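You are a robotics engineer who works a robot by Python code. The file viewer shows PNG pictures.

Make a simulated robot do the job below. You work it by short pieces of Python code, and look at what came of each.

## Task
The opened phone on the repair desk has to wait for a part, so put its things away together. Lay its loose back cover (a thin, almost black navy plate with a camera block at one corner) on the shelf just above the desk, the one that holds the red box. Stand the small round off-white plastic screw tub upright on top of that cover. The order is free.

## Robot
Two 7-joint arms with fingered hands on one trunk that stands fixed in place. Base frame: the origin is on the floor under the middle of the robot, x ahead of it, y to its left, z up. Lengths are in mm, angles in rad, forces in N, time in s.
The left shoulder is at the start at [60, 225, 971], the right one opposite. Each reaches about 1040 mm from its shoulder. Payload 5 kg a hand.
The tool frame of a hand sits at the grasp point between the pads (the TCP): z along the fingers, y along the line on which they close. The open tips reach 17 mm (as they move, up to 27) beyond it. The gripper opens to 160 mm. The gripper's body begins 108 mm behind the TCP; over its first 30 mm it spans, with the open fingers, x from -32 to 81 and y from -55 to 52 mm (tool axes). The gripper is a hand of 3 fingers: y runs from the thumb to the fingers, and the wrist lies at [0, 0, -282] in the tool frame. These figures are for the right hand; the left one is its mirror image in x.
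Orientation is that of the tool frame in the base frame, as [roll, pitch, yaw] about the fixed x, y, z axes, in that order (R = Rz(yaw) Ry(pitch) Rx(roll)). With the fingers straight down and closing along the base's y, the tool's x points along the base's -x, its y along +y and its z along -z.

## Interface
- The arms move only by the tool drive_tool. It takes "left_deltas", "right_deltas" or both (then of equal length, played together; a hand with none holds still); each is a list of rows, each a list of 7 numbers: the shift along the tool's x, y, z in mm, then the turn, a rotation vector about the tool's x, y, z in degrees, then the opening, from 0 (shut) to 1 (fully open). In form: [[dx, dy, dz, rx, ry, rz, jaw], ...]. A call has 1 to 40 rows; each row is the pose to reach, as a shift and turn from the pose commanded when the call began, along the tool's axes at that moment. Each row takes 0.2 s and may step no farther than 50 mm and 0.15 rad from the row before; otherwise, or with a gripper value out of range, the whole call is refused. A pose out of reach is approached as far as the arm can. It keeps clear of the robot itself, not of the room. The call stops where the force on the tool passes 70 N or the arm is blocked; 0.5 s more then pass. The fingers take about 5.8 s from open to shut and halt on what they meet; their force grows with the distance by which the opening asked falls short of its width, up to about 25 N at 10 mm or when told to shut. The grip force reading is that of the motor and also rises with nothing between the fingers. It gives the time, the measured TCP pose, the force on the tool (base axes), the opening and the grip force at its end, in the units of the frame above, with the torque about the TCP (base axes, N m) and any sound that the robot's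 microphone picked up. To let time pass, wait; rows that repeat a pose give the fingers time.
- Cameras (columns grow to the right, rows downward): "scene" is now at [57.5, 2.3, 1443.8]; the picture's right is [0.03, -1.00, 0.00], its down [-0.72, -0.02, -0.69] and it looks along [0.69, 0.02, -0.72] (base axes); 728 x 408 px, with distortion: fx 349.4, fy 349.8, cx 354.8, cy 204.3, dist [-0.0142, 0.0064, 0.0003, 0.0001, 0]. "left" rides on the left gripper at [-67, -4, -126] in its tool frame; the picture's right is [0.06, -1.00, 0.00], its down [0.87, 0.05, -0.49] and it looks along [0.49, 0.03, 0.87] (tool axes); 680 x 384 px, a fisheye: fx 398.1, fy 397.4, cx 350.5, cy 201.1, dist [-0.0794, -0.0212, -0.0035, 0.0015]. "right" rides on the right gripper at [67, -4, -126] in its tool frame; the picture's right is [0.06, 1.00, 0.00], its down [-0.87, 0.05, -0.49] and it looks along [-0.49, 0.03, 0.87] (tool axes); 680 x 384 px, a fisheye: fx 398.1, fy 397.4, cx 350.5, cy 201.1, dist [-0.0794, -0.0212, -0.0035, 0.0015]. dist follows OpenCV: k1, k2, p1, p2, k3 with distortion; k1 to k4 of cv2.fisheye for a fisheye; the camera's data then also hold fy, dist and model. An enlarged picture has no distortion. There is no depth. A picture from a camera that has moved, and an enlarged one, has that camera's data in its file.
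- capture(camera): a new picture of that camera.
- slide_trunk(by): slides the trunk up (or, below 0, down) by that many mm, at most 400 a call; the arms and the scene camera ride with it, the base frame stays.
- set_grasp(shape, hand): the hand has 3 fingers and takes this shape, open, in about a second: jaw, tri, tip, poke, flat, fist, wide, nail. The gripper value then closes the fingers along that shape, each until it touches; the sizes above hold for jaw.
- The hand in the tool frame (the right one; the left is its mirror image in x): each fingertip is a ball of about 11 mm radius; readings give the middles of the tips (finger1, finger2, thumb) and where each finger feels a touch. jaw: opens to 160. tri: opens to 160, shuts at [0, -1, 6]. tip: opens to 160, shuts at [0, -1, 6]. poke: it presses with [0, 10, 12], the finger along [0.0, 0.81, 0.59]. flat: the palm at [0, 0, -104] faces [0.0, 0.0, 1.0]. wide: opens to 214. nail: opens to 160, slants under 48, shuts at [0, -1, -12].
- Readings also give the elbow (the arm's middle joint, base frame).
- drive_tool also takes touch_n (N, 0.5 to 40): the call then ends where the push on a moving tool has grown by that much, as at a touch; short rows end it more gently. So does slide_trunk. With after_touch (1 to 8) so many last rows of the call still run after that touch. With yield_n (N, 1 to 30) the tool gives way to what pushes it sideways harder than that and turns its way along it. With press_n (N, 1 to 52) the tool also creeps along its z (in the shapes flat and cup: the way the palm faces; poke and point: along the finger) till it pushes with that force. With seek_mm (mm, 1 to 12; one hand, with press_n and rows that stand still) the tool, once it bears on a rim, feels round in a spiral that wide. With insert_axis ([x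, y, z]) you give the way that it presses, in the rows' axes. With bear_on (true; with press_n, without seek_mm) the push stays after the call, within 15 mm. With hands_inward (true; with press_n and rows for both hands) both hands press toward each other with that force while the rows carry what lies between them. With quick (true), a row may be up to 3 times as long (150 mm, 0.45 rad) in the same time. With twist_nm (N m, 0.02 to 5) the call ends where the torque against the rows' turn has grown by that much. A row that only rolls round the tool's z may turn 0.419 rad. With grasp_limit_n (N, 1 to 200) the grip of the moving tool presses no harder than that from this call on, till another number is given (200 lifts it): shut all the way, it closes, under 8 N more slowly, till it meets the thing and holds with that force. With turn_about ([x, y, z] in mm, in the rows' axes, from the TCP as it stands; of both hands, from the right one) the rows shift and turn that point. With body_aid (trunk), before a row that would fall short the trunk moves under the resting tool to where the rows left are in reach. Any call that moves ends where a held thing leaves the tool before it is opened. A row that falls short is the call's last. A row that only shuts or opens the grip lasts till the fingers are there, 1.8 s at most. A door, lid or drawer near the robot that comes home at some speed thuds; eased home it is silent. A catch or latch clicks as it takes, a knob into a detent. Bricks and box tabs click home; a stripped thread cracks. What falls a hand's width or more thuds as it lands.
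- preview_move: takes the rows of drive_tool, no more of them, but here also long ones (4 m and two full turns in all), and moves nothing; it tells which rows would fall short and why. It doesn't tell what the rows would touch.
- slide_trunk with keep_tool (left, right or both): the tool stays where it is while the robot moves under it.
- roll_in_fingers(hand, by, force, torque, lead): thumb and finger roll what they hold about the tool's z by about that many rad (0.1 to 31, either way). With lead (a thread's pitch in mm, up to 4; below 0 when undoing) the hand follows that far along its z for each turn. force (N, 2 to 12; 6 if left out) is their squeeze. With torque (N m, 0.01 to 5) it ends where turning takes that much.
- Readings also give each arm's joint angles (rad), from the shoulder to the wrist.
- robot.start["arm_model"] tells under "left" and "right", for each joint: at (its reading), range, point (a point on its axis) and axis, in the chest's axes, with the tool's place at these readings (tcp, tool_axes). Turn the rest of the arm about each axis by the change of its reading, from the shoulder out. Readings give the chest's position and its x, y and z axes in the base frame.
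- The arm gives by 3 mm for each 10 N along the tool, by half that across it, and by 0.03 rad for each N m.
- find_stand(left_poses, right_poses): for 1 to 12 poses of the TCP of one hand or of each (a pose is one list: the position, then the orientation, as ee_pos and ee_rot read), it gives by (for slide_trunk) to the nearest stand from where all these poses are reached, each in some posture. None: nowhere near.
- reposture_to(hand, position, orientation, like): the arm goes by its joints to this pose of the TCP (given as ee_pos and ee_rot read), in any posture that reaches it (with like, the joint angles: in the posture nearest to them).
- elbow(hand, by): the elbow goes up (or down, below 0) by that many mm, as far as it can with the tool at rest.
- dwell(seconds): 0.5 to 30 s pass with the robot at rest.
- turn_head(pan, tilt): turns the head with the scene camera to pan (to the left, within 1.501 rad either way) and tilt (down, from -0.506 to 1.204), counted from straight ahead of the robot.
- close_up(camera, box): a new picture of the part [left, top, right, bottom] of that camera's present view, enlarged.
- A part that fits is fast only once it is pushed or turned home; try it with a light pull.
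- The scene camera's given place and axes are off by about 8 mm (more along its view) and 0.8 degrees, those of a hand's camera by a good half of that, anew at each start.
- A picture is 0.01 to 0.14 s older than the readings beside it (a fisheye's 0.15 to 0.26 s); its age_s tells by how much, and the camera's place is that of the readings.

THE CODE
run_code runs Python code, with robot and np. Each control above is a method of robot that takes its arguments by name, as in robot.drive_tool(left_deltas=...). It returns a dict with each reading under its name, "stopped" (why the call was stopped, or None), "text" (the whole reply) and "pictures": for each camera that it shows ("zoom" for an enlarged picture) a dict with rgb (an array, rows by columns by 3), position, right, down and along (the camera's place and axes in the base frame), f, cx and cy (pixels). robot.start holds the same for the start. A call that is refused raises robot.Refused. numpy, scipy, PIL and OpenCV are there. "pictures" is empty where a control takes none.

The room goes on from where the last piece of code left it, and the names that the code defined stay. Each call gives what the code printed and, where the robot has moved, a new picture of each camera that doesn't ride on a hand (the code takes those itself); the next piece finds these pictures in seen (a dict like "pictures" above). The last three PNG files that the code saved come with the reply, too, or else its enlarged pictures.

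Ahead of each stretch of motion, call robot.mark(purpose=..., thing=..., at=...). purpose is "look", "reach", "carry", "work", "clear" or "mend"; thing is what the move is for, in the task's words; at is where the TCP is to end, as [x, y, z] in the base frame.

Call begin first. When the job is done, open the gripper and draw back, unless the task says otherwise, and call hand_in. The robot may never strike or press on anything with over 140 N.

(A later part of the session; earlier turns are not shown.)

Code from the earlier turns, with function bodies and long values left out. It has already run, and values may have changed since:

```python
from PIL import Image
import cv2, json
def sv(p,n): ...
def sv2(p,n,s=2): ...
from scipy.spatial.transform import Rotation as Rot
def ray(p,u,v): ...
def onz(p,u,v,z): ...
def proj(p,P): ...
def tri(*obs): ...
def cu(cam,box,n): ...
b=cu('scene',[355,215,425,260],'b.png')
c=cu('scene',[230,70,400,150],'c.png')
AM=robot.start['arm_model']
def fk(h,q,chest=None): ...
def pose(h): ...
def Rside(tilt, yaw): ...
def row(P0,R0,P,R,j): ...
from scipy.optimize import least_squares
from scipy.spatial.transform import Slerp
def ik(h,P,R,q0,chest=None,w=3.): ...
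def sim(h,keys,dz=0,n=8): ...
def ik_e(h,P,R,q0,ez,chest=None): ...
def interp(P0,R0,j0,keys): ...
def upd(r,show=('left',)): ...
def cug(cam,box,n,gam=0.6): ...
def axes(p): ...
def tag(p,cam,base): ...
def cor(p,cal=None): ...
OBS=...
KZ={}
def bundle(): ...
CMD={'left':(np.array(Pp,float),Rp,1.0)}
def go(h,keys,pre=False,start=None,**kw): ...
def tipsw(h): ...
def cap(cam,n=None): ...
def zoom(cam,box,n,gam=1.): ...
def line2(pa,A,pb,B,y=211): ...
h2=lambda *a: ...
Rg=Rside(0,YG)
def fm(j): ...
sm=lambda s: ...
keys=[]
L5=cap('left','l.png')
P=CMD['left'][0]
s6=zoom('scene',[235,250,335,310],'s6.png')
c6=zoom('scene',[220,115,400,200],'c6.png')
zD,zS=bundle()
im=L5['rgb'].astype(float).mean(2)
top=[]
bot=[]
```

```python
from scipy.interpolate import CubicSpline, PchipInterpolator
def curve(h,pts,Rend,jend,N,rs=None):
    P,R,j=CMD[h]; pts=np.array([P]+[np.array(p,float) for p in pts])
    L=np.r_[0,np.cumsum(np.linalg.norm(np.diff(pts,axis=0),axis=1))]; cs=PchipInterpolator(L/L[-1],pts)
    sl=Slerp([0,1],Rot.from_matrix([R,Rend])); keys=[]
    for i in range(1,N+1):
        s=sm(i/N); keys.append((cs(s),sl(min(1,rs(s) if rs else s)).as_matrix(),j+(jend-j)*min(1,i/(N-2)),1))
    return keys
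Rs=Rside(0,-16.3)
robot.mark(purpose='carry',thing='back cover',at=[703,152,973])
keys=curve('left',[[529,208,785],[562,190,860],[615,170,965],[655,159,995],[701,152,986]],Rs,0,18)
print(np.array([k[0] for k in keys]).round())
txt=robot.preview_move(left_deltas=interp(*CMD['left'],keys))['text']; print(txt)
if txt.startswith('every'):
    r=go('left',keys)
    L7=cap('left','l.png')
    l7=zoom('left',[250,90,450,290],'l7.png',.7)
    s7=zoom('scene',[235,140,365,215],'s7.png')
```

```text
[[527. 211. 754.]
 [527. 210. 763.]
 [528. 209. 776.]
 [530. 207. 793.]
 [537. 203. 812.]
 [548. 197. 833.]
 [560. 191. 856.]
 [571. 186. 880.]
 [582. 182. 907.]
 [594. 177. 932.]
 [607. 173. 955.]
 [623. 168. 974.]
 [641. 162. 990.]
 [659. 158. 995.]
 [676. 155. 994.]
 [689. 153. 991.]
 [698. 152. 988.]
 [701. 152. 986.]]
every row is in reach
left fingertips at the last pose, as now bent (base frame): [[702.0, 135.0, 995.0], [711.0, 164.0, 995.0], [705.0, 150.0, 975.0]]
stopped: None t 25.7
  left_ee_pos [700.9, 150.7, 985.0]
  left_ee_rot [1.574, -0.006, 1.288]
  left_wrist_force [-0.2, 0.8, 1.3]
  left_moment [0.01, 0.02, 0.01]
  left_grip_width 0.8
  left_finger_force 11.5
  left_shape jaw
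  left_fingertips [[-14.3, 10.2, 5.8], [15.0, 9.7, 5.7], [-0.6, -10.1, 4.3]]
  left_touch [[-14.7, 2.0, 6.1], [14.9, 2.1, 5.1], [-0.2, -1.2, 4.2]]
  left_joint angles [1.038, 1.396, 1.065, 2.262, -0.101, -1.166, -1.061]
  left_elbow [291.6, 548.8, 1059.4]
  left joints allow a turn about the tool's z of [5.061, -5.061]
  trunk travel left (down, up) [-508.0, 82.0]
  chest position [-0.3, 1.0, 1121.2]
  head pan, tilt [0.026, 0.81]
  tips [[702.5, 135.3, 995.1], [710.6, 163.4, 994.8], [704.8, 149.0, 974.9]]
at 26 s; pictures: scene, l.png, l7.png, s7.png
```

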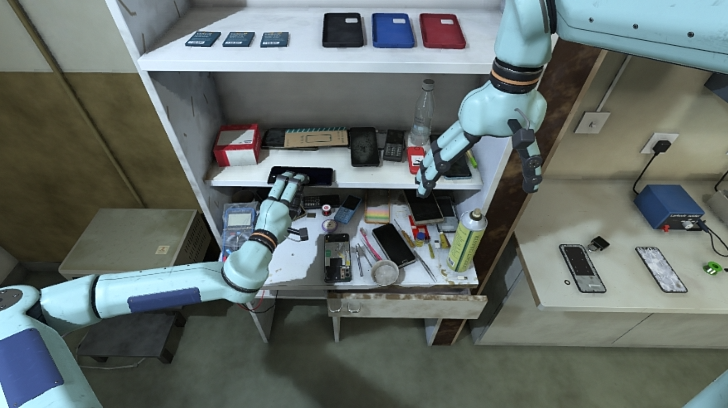

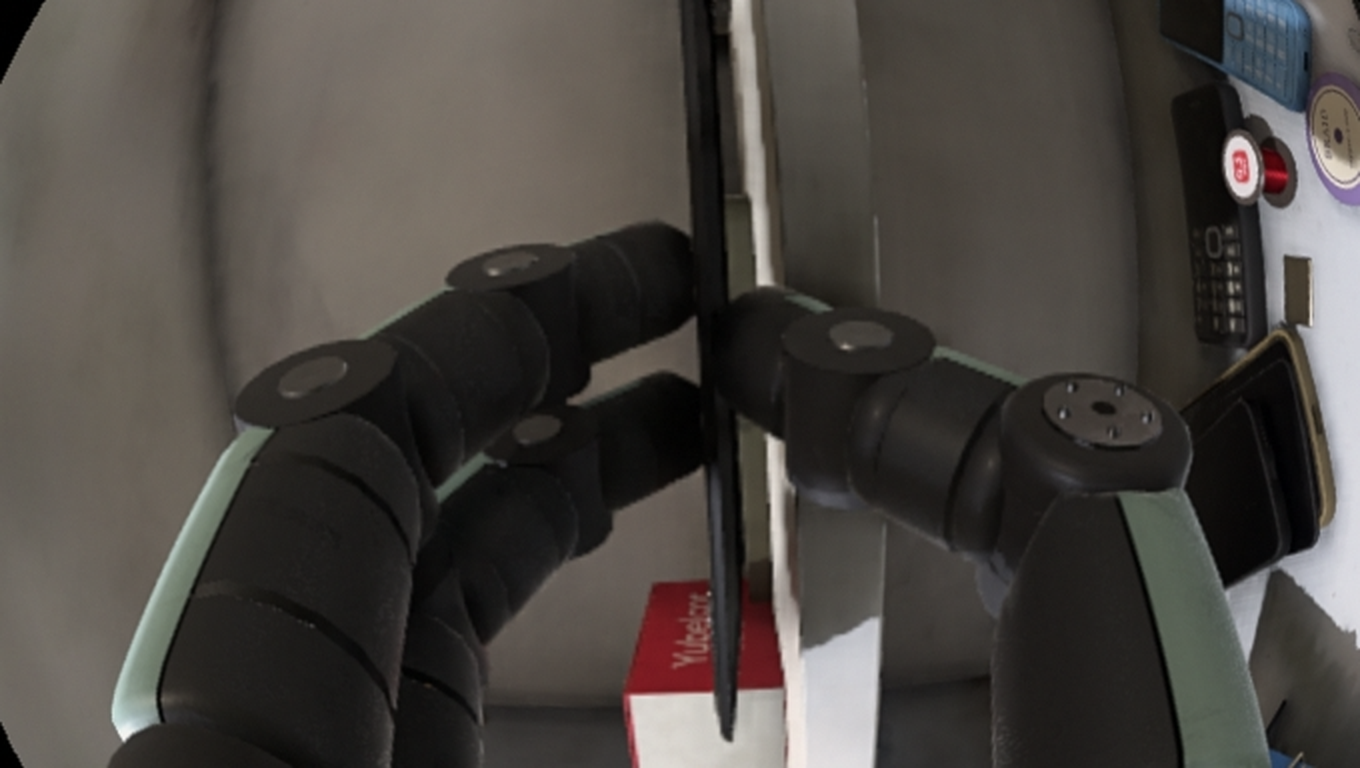

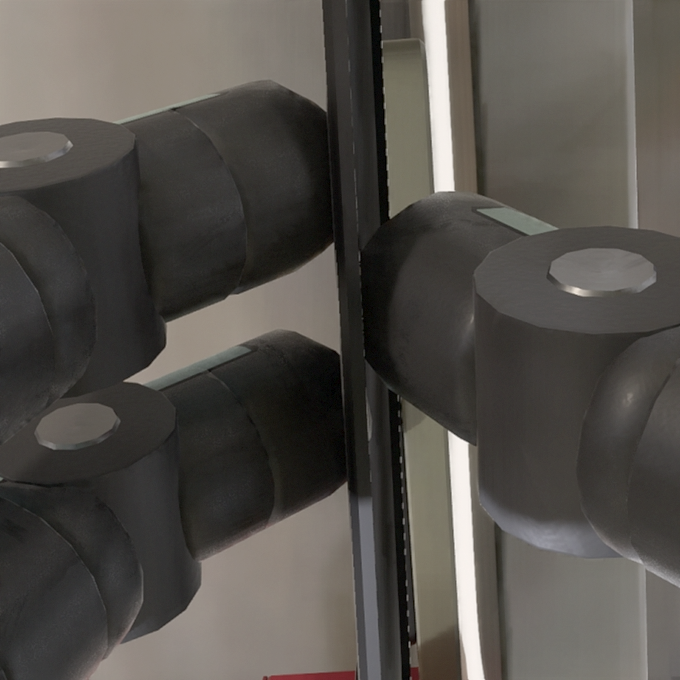

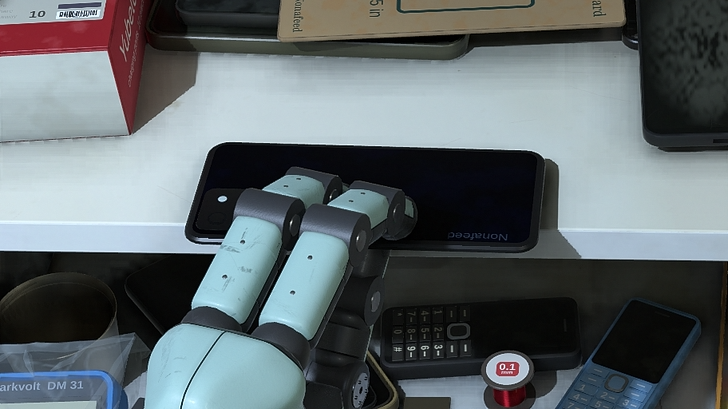

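```python
print('top',line2(s7,[(0,223),(728,233)],l7,[(469,0),(503,670)],150))
print('bot',line2(s7,[(0,250),(728,261)],l7,[(634,0),(648,670)],150))
print('top LL',line2(L5,top,l7,[(469,0),(503,670)],150),'bot LL',line2(L5,bot,l7,[(634,0),(648,670)],150))
for n,(u,v,z) in dict(F1=(205,244,984),F2=(510,252,984),B1=(235,142,983),B2=(520,150,983)).items(): print(n,onz(cor(s7),u,v,z).round(1))
```

```text
top [721.779 150.    969.835]
bot [723.909 150.    949.652]
top LL [718.133 150.    970.126] bot LL [717.798 150.    950.893]
F1 [693.9 224.5 984. ]
F2 [692.   83.4 984. ]
B1 [767.6 223.9 983. ]
B2 [765.1  84.2 983. ]
at 26 s; pictures: none, as the robot has not moved
```

```python
P,R,j=CMD['left']
r=go('left',[(P+[1,0,-7],R,0,2),(P+[1,0,-15.5],R,0,6)],touch_n=2)
l8=zoom('left',[250,90,450,290],'l8.png',.7)
s8=zoom('scene',[235,140,365,215],'s8.png')
```

```text
stopped: stopped in row 4 (left hand): the force on the tool changed by as much as was asked; the commanded pose now lies on the row's line, as far along as the tool got t 27.0
  left_ee_pos [701.2, 151.5, 976.7]
  left_ee_rot [1.574, -0.006, 1.288]
  left_wrist_force [0.0, 0.1, 1.0]
  left_moment [0.02, 0.0, 0.01]
  left_grip_width 0.8
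  left_finger_force 12.2
  left_shape jaw
  left_fingertips [[-14.3, 10.2, 5.8], [15.0, 9.7, 5.7], [-0.6, -10.1, 4.3]]
  left_touch [[-15.5, 2.1, 4.5], [15.5, 2.3, 5.5], [0.1, -0.8, 5.4]]
  left_joint angles [1.04, 1.408, 1.051, 2.253, -0.12, -1.162, -1.056]
  left_elbow [290.9, 548.8, 1052.9]
  left joints allow a turn about the tool's z of [5.061, -5.061]
  trunk travel left (down, up) [-509.0, 81.0]
  chest position [-0.3, 1.0, 1121.1]
  head pan, tilt [0.026, 0.81]
  stopped in row 4 (left hand) the force on the tool changed by as much as was asked; the commanded pose now lies on the row's line, as far along as the tool got
  tips [[702.8, 136.1, 986.8], [710.9, 164.2, 986.5], [705.1, 149.8, 966.6]]
at 27 s; pictures: scene, l8.png, s8.png
```

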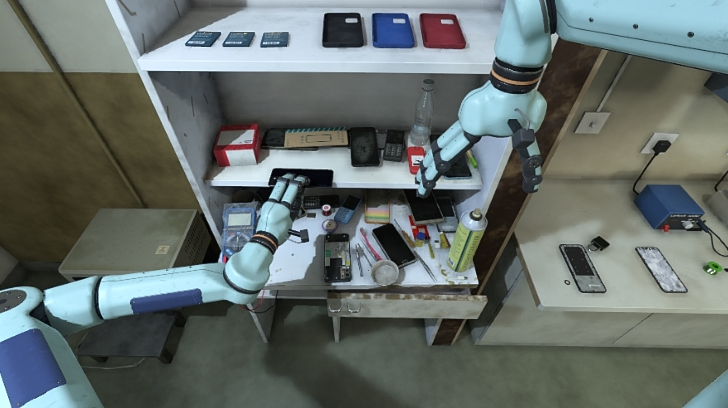

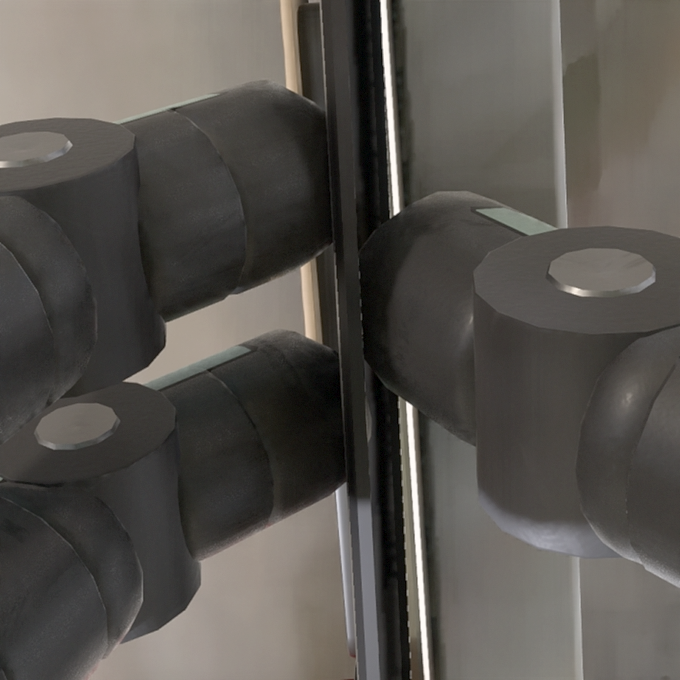

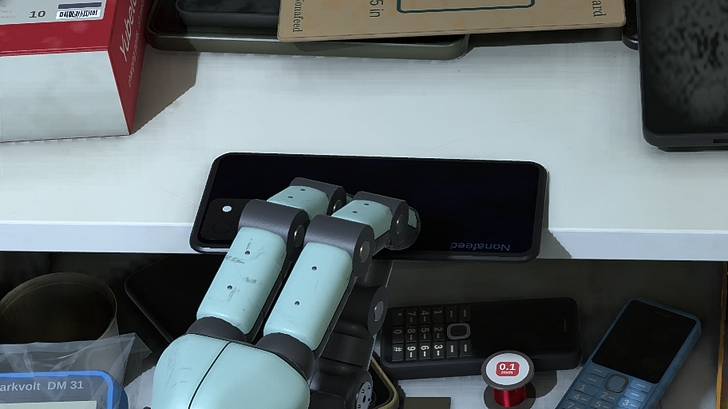

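```python
P,_,j=CMD['left']; CMD['left']=(P,Rs,0)
r=go('left',[(P+[0,0,-4.5],Rs,0,3),(P+[0,0,-4.5],Rs,0,2)],touch_n=5)
l9=zoom('left',[250,90,450,290],'l9.png',.7)
s9=zoom('scene',[235,140,365,215],'s9.png')
for n,(u,v,z) in dict(e0=(150,225,970),e1=(600,231,970)).items(): print(n,onz(cor(s9),u,v,z).round(1))
```

```text
stopped: None t 28.2
  left_ee_pos [700.8, 152.2, 973.9]
  left_ee_rot [1.574, -0.004, 1.288]
  left_wrist_force [-0.5, 0.5, 0.4]
  left_mean force [-0.53, -0.32, 0.38]
  left_moment [-0.01, -0.01, -0.01]
  left_grip_width 0.8
  left_finger_force 11.7
  left_shape jaw
  left_fingertips [[-14.3, 10.2, 5.8], [15.0, 9.7, 5.7], [-0.6, -10.1, 4.3]]
  left_touch [[-15.7, 1.6, 5.5], [15.0, 2.7, 6.3], [-0.2, -1.1, 4.7]]
  left_joint angles [1.042, 1.417, 1.044, 2.248, -0.136, -1.161, -1.052]
  left_elbow [290.9, 549.3, 1046.0]
  left joints allow a turn about the tool's z of [5.061, -5.061]
  trunk travel left (down, up) [-509.0, 81.0]
  chest position [-0.3, 1.0, 1121.2]
  head pan, tilt [0.026, 0.81]
  tips [[702.4, 136.8, 984.0], [710.5, 165.0, 983.6], [704.7, 150.5, 963.8]]
e0 [721.2 258.5 970. ]
e1 [722.2  43.6 970. ]
at 28 s; pictures: scene, l9.png, s9.png
```

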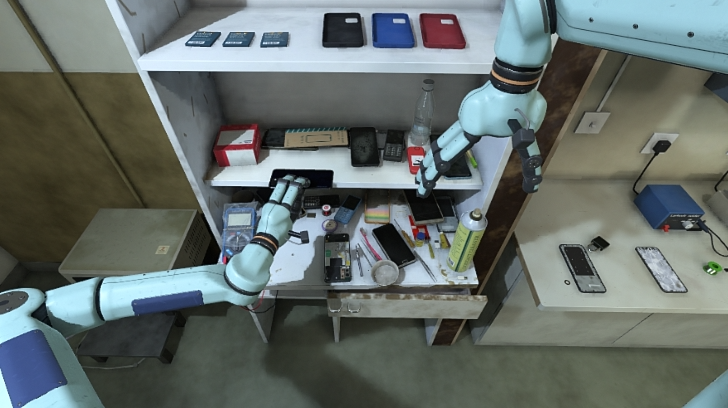

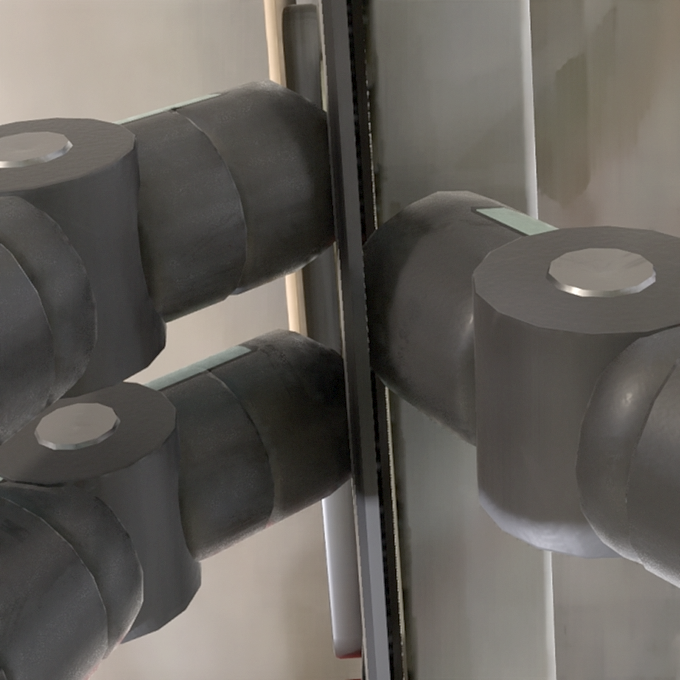

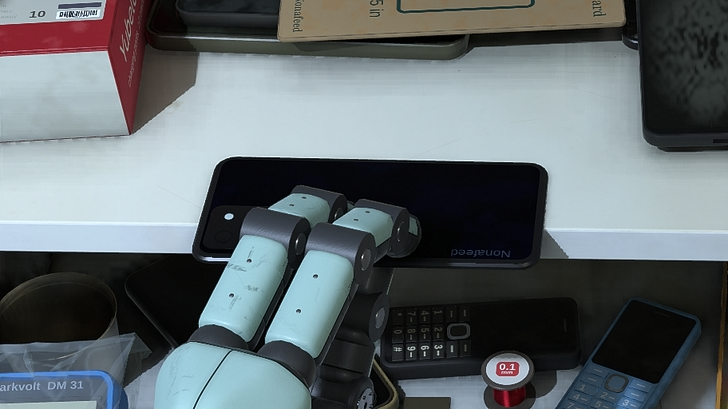

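```python
P=pose('left')[0]; CMD['left']=(P,Rs,0)
robot.mark(purpose='work',thing='back cover',at=[778,152,951])
r=go('left',[(P,Rs,.28,1),(P+[1,0,-4],Rs,.28,1),(P+[6,0,-10],Rs,.28,1),(P+[17,0,-14],Rs,.28,1),(P+[28,1,-16],Rs,.28,1),(P+[32,1,-17],Rs,.28,1)])
L10=cap('left','l.png')
s10=zoom('scene',[235,140,365,215],'s10.png')
```

```text
stopped: None t 31.0
  left_ee_pos [734.2, 151.3, 956.8]
  left_ee_rot [1.574, -0.006, 1.288]
  left_wrist_force [0.0, -0.4, 0.9]
  left_moment [0.01, 0.0, 0.02]
  left_grip_width 43.5
  left_finger_force 0.0
  left_shape jaw
  left_fingertips [[-14.7, 32.5, 6.3], [15.1, 33.4, 7.1], [0.0, -35.0, 5.3]]
  left_joint angles [0.998, 1.436, 1.023, 2.131, -0.192, -1.091, -1.021]
  left_elbow [306.2, 538.1, 1042.3]
  left joints allow a turn about the tool's z of [4.887, -5.061]
  trunk travel left (down, up) [-509.0, 81.0]
  chest position [-0.2, 0.9, 1121.2]
  head pan, tilt [0.026, 0.81]
  tips [[736.2, 135.2, 989.2], [745.3, 163.6, 990.3], [739.2, 150.1, 921.8]]
at 31 s; pictures: scene, l.png, s10.png
```

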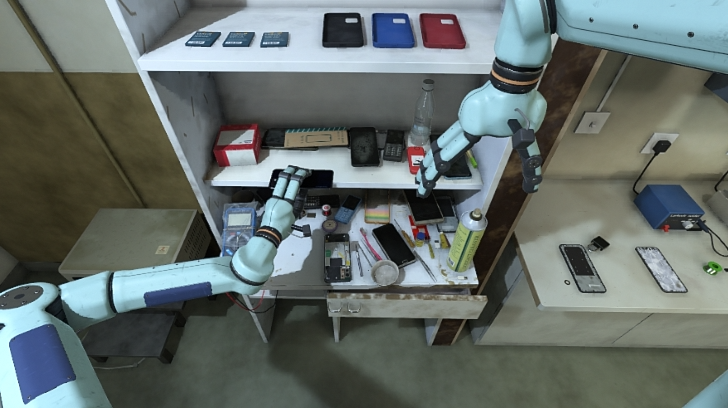

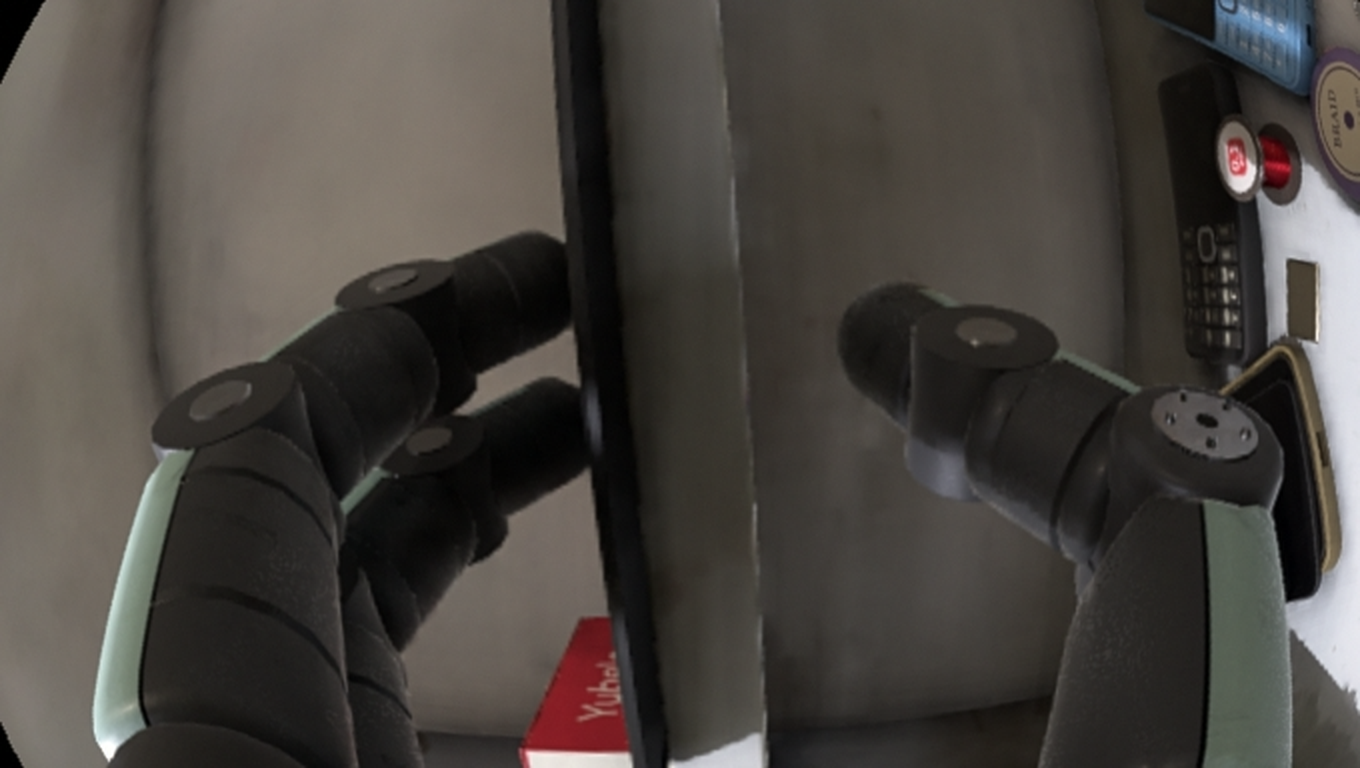

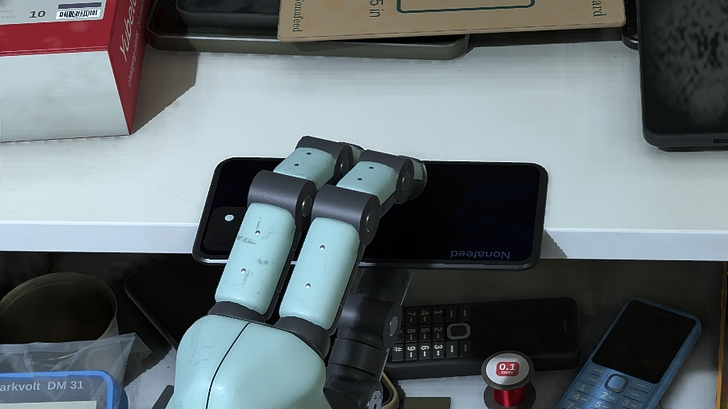

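```python
P=pose('left')[0]; CMD['left']=(P,Rs,.28)
r=go('left',[(P+[0,0,-8],Rs,.28,4)],touch_n=2.5)
P=pose('left')[0]; CMD['left']=(P,Rs,.28)
if tipsw('left')[0][2]<986:
    r=go('left',[(P+[0,0,-.3],Rs,.28,2),(P+[42,0,-.3],Rs,.28,9)],press_n=3,insert_axis=list(map(float,Rs.T@[0,0,-1])))
s11=zoom('scene',[235,130,365,205],'s11.png')
```

```text
stopped: None t 32.4
  left_ee_pos [734.0, 151.9, 948.5]
  left_ee_rot [1.574, -0.006, 1.288]
  left_wrist_force [-0.5, -1.1, 2.3]
  left_moment [-0.03, 0.0, -0.01]
  left_grip_width 45.2
  left_finger_force 0.1
  left_shape jaw
  left_fingertips [[-14.8, 33.8, 6.5], [15.4, 34.1, 6.3], [0.0, -35.0, 5.3]]
  left_touch [[-14.2, 24.2, 7.0], [15.0, 25.0, 7.3], None]
  left_joint angles [1.002, 1.447, 1.012, 2.122, -0.213, -1.087, -1.014]
  left_elbow [304.7, 535.9, 1039.1]
  left joints allow a turn about the tool's z of [4.887, -5.061]
  trunk travel left (down, up) [-509.0, 81.0]
  chest position [-0.4, 0.9, 1121.2]
  head pan, tilt [0.026, 0.81]
  tips [[736.2, 135.6, 982.2], [744.4, 164.7, 982.7], [739.0, 150.7, 913.5]]
stopped: None t 35.1
  left_ee_pos [775.8, 151.9, 951.6]
  left_ee_rot [1.574, -0.006, 1.289]
  left_wrist_force [-0.9, -1.0, 3.3]
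  left_moment [-0.02, -0.06, 0.0]
  left_grip_width 43.4
  left_finger_force 0.0
  left_shape jaw
  left_fingertips [[-15.4, 32.4, 7.1], [15.2, 32.1, 6.1], [0.0, -35.0, 5.3]]
  left_touch [[-15.3, 23.5, 7.2], [15.2, 22.5, 6.5], None]
  left_joint angles [0.939, 1.44, 1.021, 1.998, -0.227, -1.012, -0.986]
  left_elbow [323.2, 519.4, 1045.1]
  left joints allow a turn about the tool's z of [4.887, -5.061]
  trunk travel left (down, up) [-509.0, 81.0]
  chest position [-0.6, 0.9, 1121.1]
  head pan, tilt [0.026, 0.81]
  tips [[778.4, 134.9, 983.9], [785.9, 164.6, 983.8], [780.8, 150.7, 916.6]]
at 35 s; pictures: scene, s11.png
```

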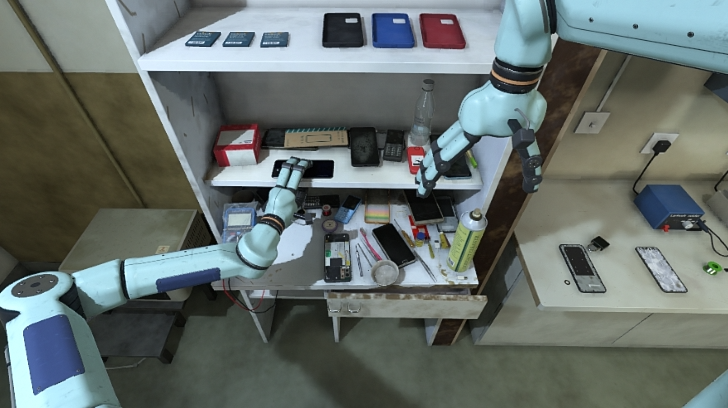

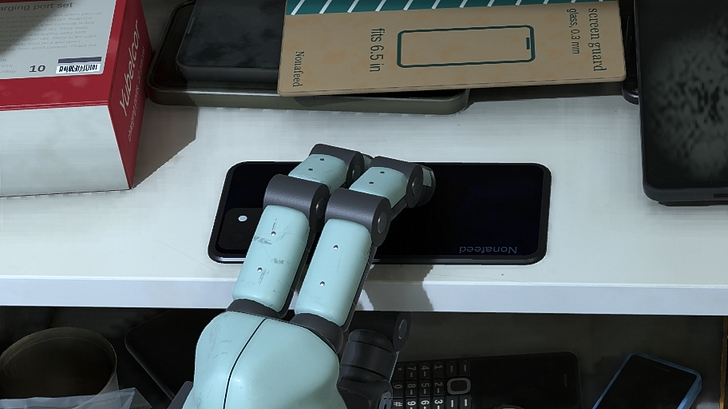

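```python
t1=zoom('scene',[350,250,420,295],'t1.png')
t2=zoom('right',[395,78,470,150],'t2.png')
u1=zoom('scene',[120,0,330,200],'u1.png')
print(t2['position'],t1['f'],t2['f'])
```

```text
[ 427.4 -200.3 1310.4] 3173.0 2536.7
at 35 s; pictures: t1.png, t2.png, u1.png
```

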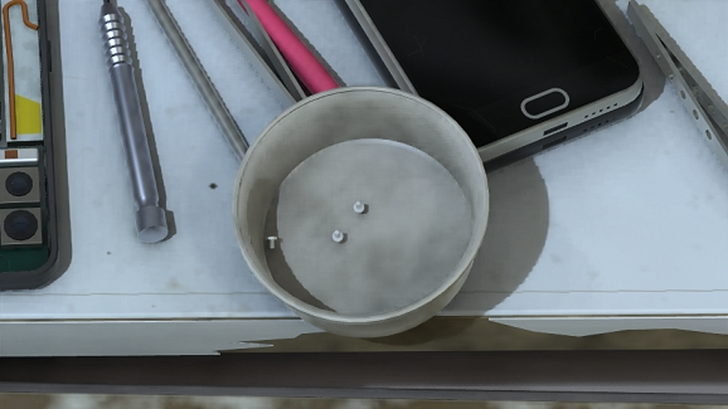

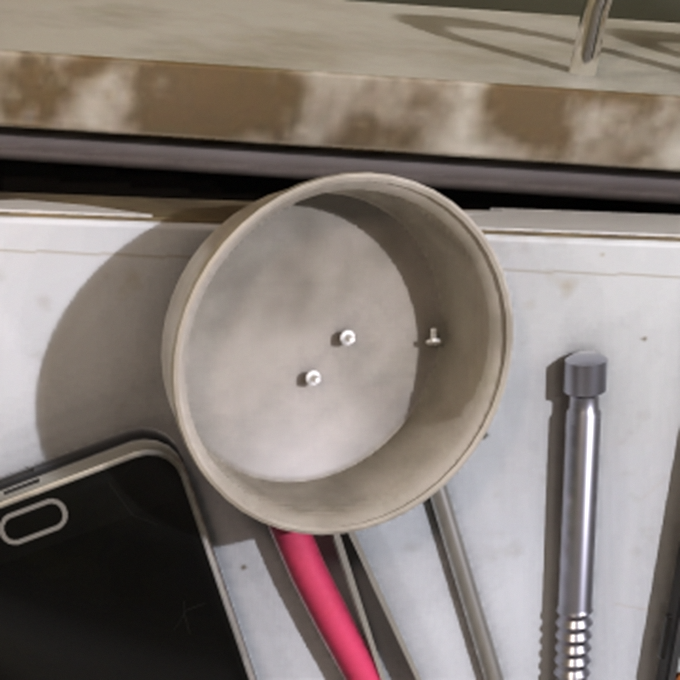

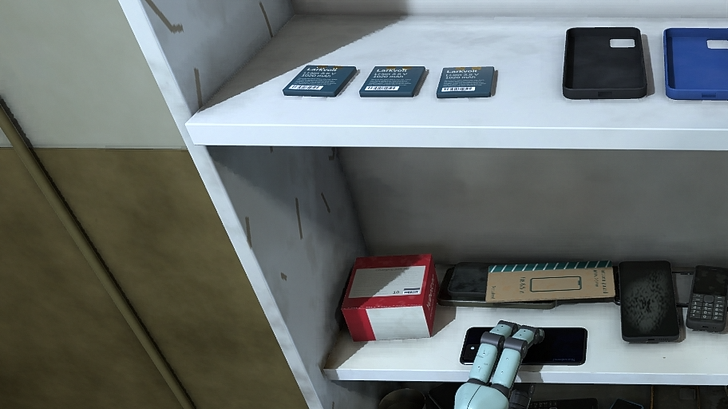

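```python
OBS['D_d1']=[(t1,213,186),(b,185,204),(t2,486,437)]
OBS['D_d2']=[(t1,108,253),(t2,644,339)]
OBS['D_edge']=[(t1,485,316),(b,496,342),(t2,152,218)]
OBS.pop('D_edge'); OBS.pop('S_dot')
OBS['tubs1']+= [(t1,360,207)]; OBS['tubs2']+=[(t1,338,236)]
KZ['S_spot']=970.5
zD,zS=bundle()
rim=[(t1,[(233,205),(489,200),(362,87),(360,323)]),(b,[(208,212),(498,207),(355,85),(352,336)]),(t2,[(173,370),(513,335),(365,173),(322,535)])]
def rs(x):
    return [np.linalg.norm(onz(cor(p),u,v,x[2])[:2]-x[:2])-x[3] for p,pts in rim for u,v in pts]
s=least_squares(rs,[585,-70,780,40]); print('rim',s.x,s.fun)
print('bottom front',onz(cor(t1),365,338,749),onz(cor(b),358,360,749),'floor back',onz(cor(t1),370,138,751),onz(cor(b),362,150,751), onz(cor(t2),290,482,751))
for n,(u,v,z) in dict(sd=(152,243,753),sd2=(112,20,753),stick=(245,155,751),stick2=(155,0,751),ph=(490,172,750),ph2=(640,110,750),e0=(100,320,749),e1=(600,315,749)).items(): print(n,onz(cor(t1),u,v,z).round(1))
print('phone corner',onz(cor(t2),172,448,765))
for (u,v) in ((185,124),(193,144),(322,368),(326,379)):
    o,dd=ray(cor(u1),u,v); print('y410',o+dd*(410-o[1])/dd[1],'x720',o+dd*(720-o[0])/dd[0])
for n,(u,v) in dict(F1=(230,264),F2=(520,265),B1=(250,161),B2=(530,162),L=(218,212),Rr=(549,212),blk=(270,215)).items(): print(n,onz(cor(s11),u,v,972).round(1))
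```

```text
scene [1.681 3.701 6.965] [-0.074  0.264  0.116]
left [-1.342  4.108  1.377] [ 0.152 -0.301  0.065]
right [-0.419 -0.762 -0.929] [ 0.169  0.295 -0.374]
zD,zS [750.144 970.667] cost 11.666997031463488
flash [576.4 278.8 753.4] [0.2, 0.2, 0.3, 0.6, 0.2, 0.5]
D_spot [647.6 192.7 750.1] [0.2, 0.1, 0.3, 0.4, 0.2]
D_yel [648.2 259.6 750.2] [0.2, 0.1, 0.2]
10A [607.7 309.9 784.8] [0.2, 0.4, 0.1, 0.1]
scr1 [568.5  61.5 758. ] [0.2, 0.6, 0.7]
scr2 [711.6  91.3 757.3] [1.1, 2.5, 0.3, 1.2]
tubs1 [585.1 -70.8 761.6] [0.1, 0.2, 0.3]
tubs2 [576.5 -64.2 759. ] [0.1, 0.1, 0.2]
D_stick [552.5 310.5 750.1] [0.6, 0.1, 0.4, 0.7]
D_FR [ 563.2 -326.2  750.1] [1.0, 0.5]
D_tw [ 566.  -215.   750.2] [0.5, 0.3]
S_spot [752.6 -30.2 970.7] [0.6, 0.5, 0.6]
S_FR [ 723.  -316.3  970.7] [0.5, 0.3]
braid [756.7  92.1 758.8] [0.1, 0.0, 0.1]
D_d1 [599.1 -26.9 750.2] [0.4, 0.6, 0.6]
D_d2 [574.5   4.6 750.1] [0.2, 0.1]
[0.5, 1.5, 0.8, 1.2, 1.8]
rim [575.431 -69.812 780.129  38.898] [-1.046 -0.921  1.5    2.095 -1.074 -0.765  2.719  2.662 -3.092 -2.687  0.175  0.433]
bottom front [547.84  -72.064 749.   ] [548.74  -72.402 749.   ] floor back [616.903 -76.094 751.   ] [618.133 -76.559 751.   ] [612.775 -69.41  751.   ]
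sd [576.4  -8.5 753. ]
sd2 [658.4   5.  753. ]
stick [609.8 -37.1 751. ]
stick2 [668.1  -8.7 751. ]
ph [ 606.  -112.8  750. ]
ph2 [ 630.  -161.4  750. ]
e0 [552.1   6.7 749. ]
e1 [ 557.2 -142.5  749. ]
phone corner [ 602.068 -100.268  765.   ]
y410 [ 675.655  410.    1306.745] x720 [ 720.     439.444 1286.686]
y410 [ 674.068  410.    1289.077] x720 [ 720.     440.576 1266.927]
y410 [725.744 410.    966.597] x720 [720.    406.473 971.931]
y410 [724.361 410.    948.441] x720 [720.    407.317 952.618]
F1 [730.3 221.5 972. ]
F2 [733.   82.8 972. ]
B1 [807.7 225.2 972. ]
B2 [810.3  83.5 972. ]
L [768.  234.2 972. ]
Rr [772.   71.4 972. ]
blk [766.4 208.3 972. ]
at 35 s; pictures: none, as the robot has not moved
```

```python
rim=[(t1,[(233,205),(489,200),(362,87),(360,323),(272,122),(452,120),(270,288),(450,287)]),(b,[(208,212),(498,207),(355,85),(352,336),(252,123),(455,120),(250,299),(455,297)]),(t2,[(173,370),(513,335),(365,173),(322,535),(235,222),(470,215),(452,482),(213,490)])]
def nrm(x): n=np.array([x[4],x[5],1.]); return n/np.linalg.norm(n)
def rs(x):
    n=nrm(x); out=[]
    for p,pts in rim:
        for u,v in pts:
            o,dd=ray(cor(p),u,v); X=o+dd*((x[:3]-o)@n)/(dd@n); out.append(np.linalg.norm(X-x[:3])-x[3])
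    return out
s=least_squares(rs,[578,-70,785,39,-.2,0]); print('rim',s.x,np.round(s.fun,1)); TUB=s.x; print(np.degrees(np.arctan(s.x[4:])))
def circ(C,n,r):
    e1=np.cross([0,1,0],n);e1/=np.linalg.norm(e1);e2=np.cross(n,e1); t=np.linspace(0,2*np.pi,48,endpoint=False)
    return C+r*(np.outer(np.cos(t),e1)+np.outer(np.sin(t),e2))
def over(p,sets,n):
    im=p['rgb'].copy()
    for X,col in sets:
        for u,v in proj(cor(p),X): cv2.circle(im,(int(round(u)),int(round(v))),1,col,-1)
    Image.fromarray(im).save(n)
n_=nrm(TUB)
def rb_(x):
    out=[]
    for p,pts,dr,dh in ((t1,[(365,338)],0,0),(b,[(358,360),(300,348),(420,346)],0,0),(t2,[(163,345)],0,0),(t1,[(370,138),(305,160),(440,163)],-1.3,-1.5),(b,[(362,150),(290,173),(440,176)],-1.3,-1.5),(t2,[(290,482),(385,445)],-1.3,-1.5)):
        C=TUB[:3]-n_*(x[0]+dh)
        for u,v in pts:
            o,dd=ray(cor(p),u,v); X=o+dd*((C-o)@n_)/(dd@n_); out.append(np.linalg.norm(X-C)-x[1]-dr)
    return out
s=least_squares(rb_,[30,36]); print(s.x,s.fun.round(1)); Ht,Rb=s.x
B=circ(TUB[:3]-n_*Ht,n_,Rb); print('bottom z range',B[:,2].min(),B[:,2].max(),B[B[:,2].argmin()])
for p,nm in ((t1,'o1.png'),(b,'o2.png'),(t2,'o3.png')): over(p,[(circ(TUB[:3],n_,TUB[3]),(255,0,0)),(B,(0,0,255))],nm)
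```

```text
rim [574.793 -69.658 780.657  37.862  -0.126   0.131] [-0.1 -0.1 -0.3  0.2 -0.4 -0.  -0.1 -0.3 -0.2 -0.   0.   0.2 -0.3 -0.1 -0.3 -0.1 -0.6 -0.2 -0.   0.5  0.5  0.5  0.8  0.6]
[-7.178  7.48 ]
[23.717 32.556] [ 0.  -0.3 -0.4  0.2  0.1  0.4 -0.7  1.1 -0.1 -1.1  0.6  0.3 -0.3]
bottom z range 751.4956512856953 763.149287842417 [555.264 -49.894 751.496]
at 35 s; pictures: o1.png, o2.png, o3.png
```

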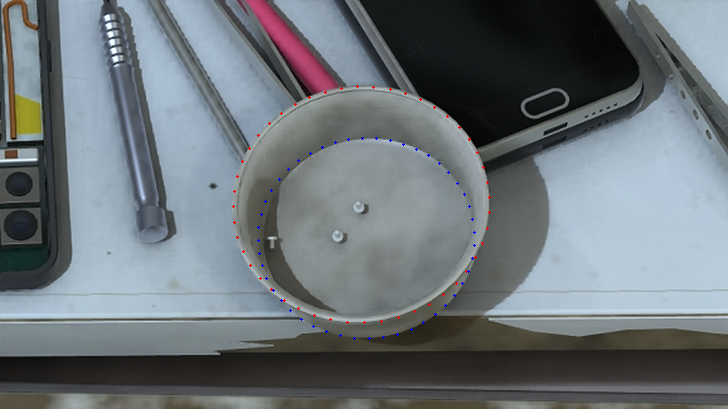

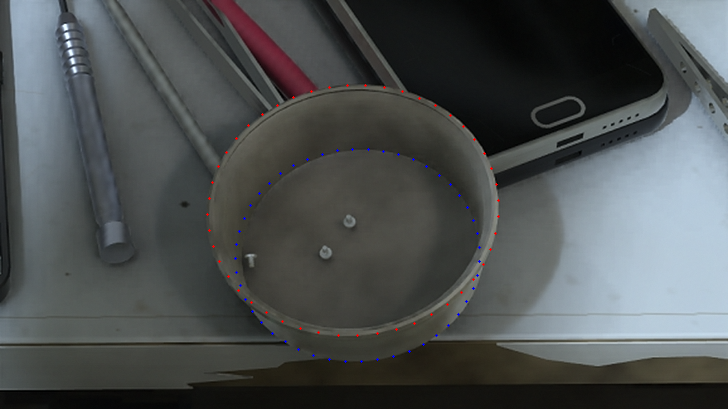

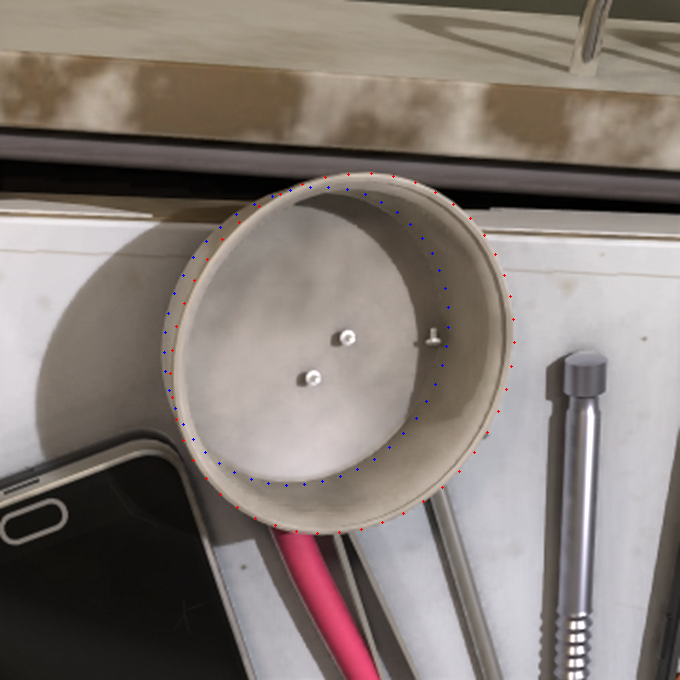

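```python
def Rtub(tilt,yaw):
    B=np.array([[0,0,1],[0,-1,0],[1,0,0.]])
    return Rot.from_euler('z',yaw,degrees=True).as_matrix()@Rot.from_euler('y',tilt,degrees=True).as_matrix()@B
def Rn(n):
    ax=np.cross([0,0,1],n); return Rot.from_rotvec(ax/np.linalg.norm(ax)*np.arccos(n[2])).as_matrix()
RG=Rn(n_)@Rtub(56,-33)
CG=TUB[:3]-n_*10.5
PG=CG-RG@[0,0,6]
Ppre=PG-55*RG[:,2]
RP=Rtub(56,-8); PP=np.array([768,143,988.])-RP@[0,0,6]
print(PG,Ppre,PP,np.linalg.det(RG))
P=pose('left')[0]; CMD['left']=(P,Rs,.28)
k1=[(P+[-1,0,5],Rs,.28,1),(P+[-8,0,8],Rs,.28,1),(P+[-28,0,9],Rs,.3,1),(P+[-56,0,9],Rs,.32,1),(P+[-86,-3,7],Rs,.34,1)]
P1=k1[-1][0]
pts=np.array([P1,[630,115,935],[570,30,865],Ppre]); L=np.r_[0,np.cumsum(np.linalg.norm(np.diff(pts,axis=0),axis=1))]; cs=CubicSpline(L/L[-1],pts)
sl=Slerp([0,1],Rot.from_matrix([Rs,RG])); print(np.degrees(Rot.from_matrix(Rs.T@RG).magnitude()))
N=16; w=np.array([.5,.85]+[1]*(N-4)+[.85,.5]); sr=np.cumsum(w)/w.sum()
k2=[]
for i in range(1,N+1):
    t=i/N; s=1-(1-t)**1.6
    k2.append((cs(s),sl(min(1,sr[i-1])).as_matrix(),.34+(.6-.34)*min(1,i/12),1))
go('left',k1+k2+[(PG,RG,.6,2),(PG+[0,0,40],RG,.6,1),([620,60,960],RP,.6,4),([690,130,1015],RP,.6,2),(PP,RP,.6,2)],pre=True)
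sim('left',[(P1,Rs),(Ppre,RG),(PG,RG),([620,60,960],RP),(PP,RP)])
```

```text
[572.701 -68.582 774.635] [541.592 -46.291 814.136] [764.677 143.467 992.974] 1.0000000000000007
104.01548597931493
every row is in reach
left fingertips at the last pose, as now bent (base frame): [[752.0, 113.0, 977.0], [776.0, 110.0, 995.0], [772.0, 177.0, 987.0]]
[689.8 148.9 958.6] [ 1.04  1.42  0.99  2.26 -0.18 -1.2  -1.  ] err 0.0 elbow [ 290.  548. 1044.] wrist [419. 228. 959.]
[541.592 -46.291 814.136] [-0.08  0.98  0.27  2.32  0.5  -0.92 -2.08] err 0.0 elbow [ 411.  256. 1317.] wrist [ 382.   68. 1016.]
[572.701 -68.582 774.635] [-0.12  1.09  0.22  2.17  0.45 -0.88 -2.07] err 0.0 elbow [ 430.  228. 1281.] wrist [413.  46. 977.]
[620, 60, 960] [-0.59  0.57 -0.25  2.13  1.57 -0.33 -2.88] err 0.2 elbow [ 273.  212. 1463.] wrist [ 464.   82. 1193.]
[764.677 143.467 992.974] [ 0.39  1.96  2.27  1.7   1.76 -2.86 -3.  ] err 23.4 elbow [424. 291. 961.] wrist [ 600.  154. 1239.]
at 35 s; pictures: scene
```

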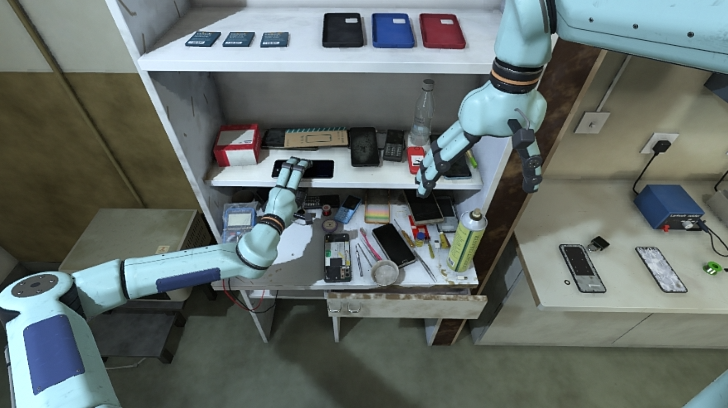

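```python
rng=np.random.default_rng(0)
def fam(h,P,R,eys):
    rg=np.array(AM[h]['range'])
    for ey in eys:
        sols=[]
        for tr in range(10):
            q0=np.array([.5,.8,.8,1.9,rng.uniform(-2.5,2.5),rng.uniform(-1.5,1.5),rng.uniform(-2.8,2.8)])
            def res(q):
                p,r,pts=fk(h,q); return np.r_[p-P,300*Rot.from_matrix(R.T@r).as_rotvec(),.3*(pts[3][1]-ey)]
            s=least_squares(res,q0,bounds=(rg[:,0],rg[:,1]),max_nfev=40)
            el=fk(h,s.x)[2][3]
            if s.cost<.1 and el[2]>1000 and not any(np.abs(s.x-o).max()<.1 for o in sols): sols.append(s.x)
        print('  ',ey,' | '.join(f"{q.round(2)} {fk(h,q)[2][3].round()}" for q in sols))
for nm,(P_,R_) in dict(grasp=(PG,RG),mid=(np.array([620,60,960.]),Rtub(56,-20)),place=(PP,RP)).items():
    print(nm); fam('left',P_,R_,(200,300,380,440))
```

```text
grasp
   200 [-0.22  1.08  0.12  2.17  0.38 -0.86 -1.93] [ 422.  200. 1297.]
   300 [ 0.14  1.18  0.5   2.17  0.63 -0.98 -2.41] [ 443.  300. 1223.]
   380 [ 0.46  1.43  0.85  2.17  0.83 -1.21 -2.85] [ 431.  380. 1096.]
   440 
mid
   200 [-0.68  0.58 -0.46  2.14  1.09 -0.05 -2.75] [ 264.  200. 1468.] | [-0.68  0.58 -0.46  2.14 -2.07  0.05  0.37] [ 264.  200. 1468.]
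   300 [-0.13  0.54  0.21  2.14 -1.81  0.42 -0.22] [ 296.  300. 1440.]
   380 [ 0.3   0.68  0.76  2.14 -1.95  0.78 -0.42] [ 328.  380. 1380.]
   440 [ 0.56  0.94  1.16  2.14 -2.16  1.2  -0.65] [ 361.  440. 1282.]
place
   200 [-0.53  0.72 -0.53  1.68 -0.05  0.3  -1.7 ] [ 319.  200. 1429.]
   300 [-0.09  0.66  0.11  1.68 -1.16  0.5  -0.9 ] [ 334.  300. 1407.] | [-0.09  0.66  0.11  1.68  2.23 -0.5   2.49] [ 334.  300. 1407.]
   380 [ 0.31  0.77  0.7   1.68  1.92 -0.85  2.77] [ 354.  380. 1350.] | [ 0.31  0.77  0.7   1.68 -1.66  0.85 -0.81] [ 354.  380. 1350.]
   440 [ 0.57  1.08  1.25  1.68  1.76 -1.36  2.92] [ 383.  440. 1231.] | [ 0.57  1.08  1.25  1.68 -2.16  1.36 -0.99] [ 383.  440. 1231.]
at 35 s; pictures: none, as the robot has not moved
```

```python
for yp in (0,-10,-20,-33):
  for tl in (54,58):
    RGx=Rn(n_)@Rtub(tl,-33); RPx=Rtub(tl,yp); PPx=np.array([768,143,988.])-RPx@[0,0,6]
    rows=interp(*CMD['left'],k1+k2+[(PG,RGx,.6,1),(PG+[0,0,40],Rtub(tl,-33),.6,2),([620,60,960],Rtub(tl,(yp-33)/2),.6,7),([690,130,1015],RPx,.6,5),(PPx,RPx,.6,3),(PPx+[-150,0,30],RPx,.6,1)])
    print(yp,tl,robot.preview_move(left_deltas=rows)['text'].split('\n')[0])
```

```text
0 54 every row is in reach
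0 58 every row is in reach
-10 54 every row is in reach
-10 58 every row is in reach
-20 54 every row is in reach
-20 58 every row is in reach
-33 54 every row is in reach
-33 58 every row is in reach
at 35 s; pictures: scene
```

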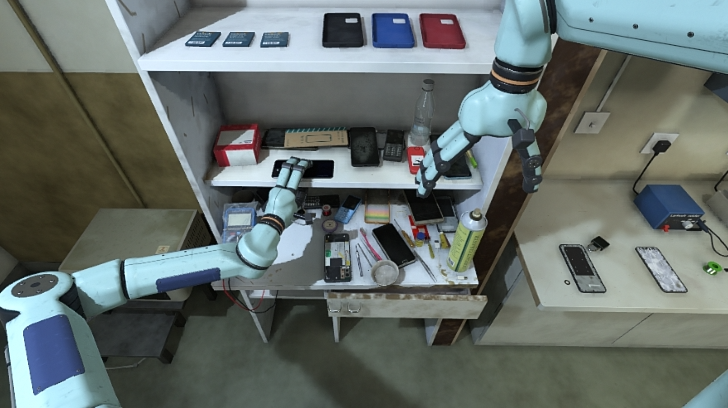

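```python
P=CMD['left'][0]
k1=[(P+[0,0,5],Rs,.28,1),(P+[-8,0,8],Rs,.28,1),(P+[-30,0,9],Rs,.3,1),(P+[-60,0,9],Rs,.32,1),(P+[-86,-3,7],Rs,.34,1)]
robot.mark(purpose='clear',thing='back cover',at=list(map(float,k1[-1][0])))
keep=CMD['left']; CMD['left']=(k1[-1][0],Rs,.34)
k2=curve('left',[[630,112,930],[572,28,862],Ppre],RG,.6,19)
CMD['left']=keep
for Pk,Rk,jk,_ in k2:
    T=np.array([[-15,jk*80+11,6],[15,jk*80+11,6],[0,-jk*80-12,5]])@Rk.T+Pk
    assert T[:,0].max()<703 and T[:,2].min()>790
r=go('left',k1)
robot.mark(purpose='reach',thing='screw tub',at=list(map(float,PG)))
r=go('left',k2)
L12=cap('left','l.png')
l12=zoom('left',[220,0,480,260],'l12.png',.8)
s12=zoom('scene',[230,110,450,310],'s12.png')
```

```text
stopped: None t 36.6
  left_ee_pos [688.4, 150.2, 958.3]
  left_ee_rot [1.577, -0.004, 1.288]
  left_wrist_force [0.7, -0.2, -0.2]
  left_moment [0.0, 0.0, 0.0]
  left_grip_width 53.3
  left_finger_force 0.0
  left_shape jaw
  left_fingertips [[-15.0, 36.9, 6.7], [15.1, 36.9, 6.4], [0.3, -38.7, 5.1]]
  left_joint angles [1.052, 1.435, 1.0, 2.265, -0.175, -1.192, -1.031]
  left_elbow [288.6, 549.1, 1039.9]
  left joints allow a turn about the tool's z of [4.887, -5.061]
  trunk travel left (down, up) [-509.0, 81.0]
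  chest position [0.5, 0.0, 1121.6]
  head pan, tilt [0.026, 0.81]
  tips [[690.8, 133.7, 995.1], [698.9, 162.7, 995.2], [693.2, 149.3, 919.6]]
stopped: None t 40.8
  left_ee_pos [542.0, -45.7, 812.5]
  left_ee_rot [3.09, -0.769, -0.539]
  left_wrist_force [0.1, 0.3, 0.8]
  left_moment [0.02, 0.04, -0.03]
  left_grip_width 94.8
  left_finger_force 0.0
  left_shape jaw
  left_fingertips [[-14.4, 57.8, 5.9], [15.2, 57.6, 5.5], [0.4, -60.4, 5.9]]
  left_joint angles [-0.044, 0.99, 0.304, 2.327, 0.522, -0.944, -2.115]
  left_elbow [417.4, 267.8, 1308.8]
  left joints allow a turn about the tool's z of [2.967, -6.283]
  trunk travel left (down, up) [-509.0, 81.0]
  chest position [0.5, -0.1, 1121.4]
  head pan, tilt [0.026, 0.81]
  tips [[505.1, -91.2, 800.4], [523.2, -101.8, 821.3], [578.4, 2.4, 806.3]]
at 41 s; pictures: scene, l.png, l12.png, s12.png
```

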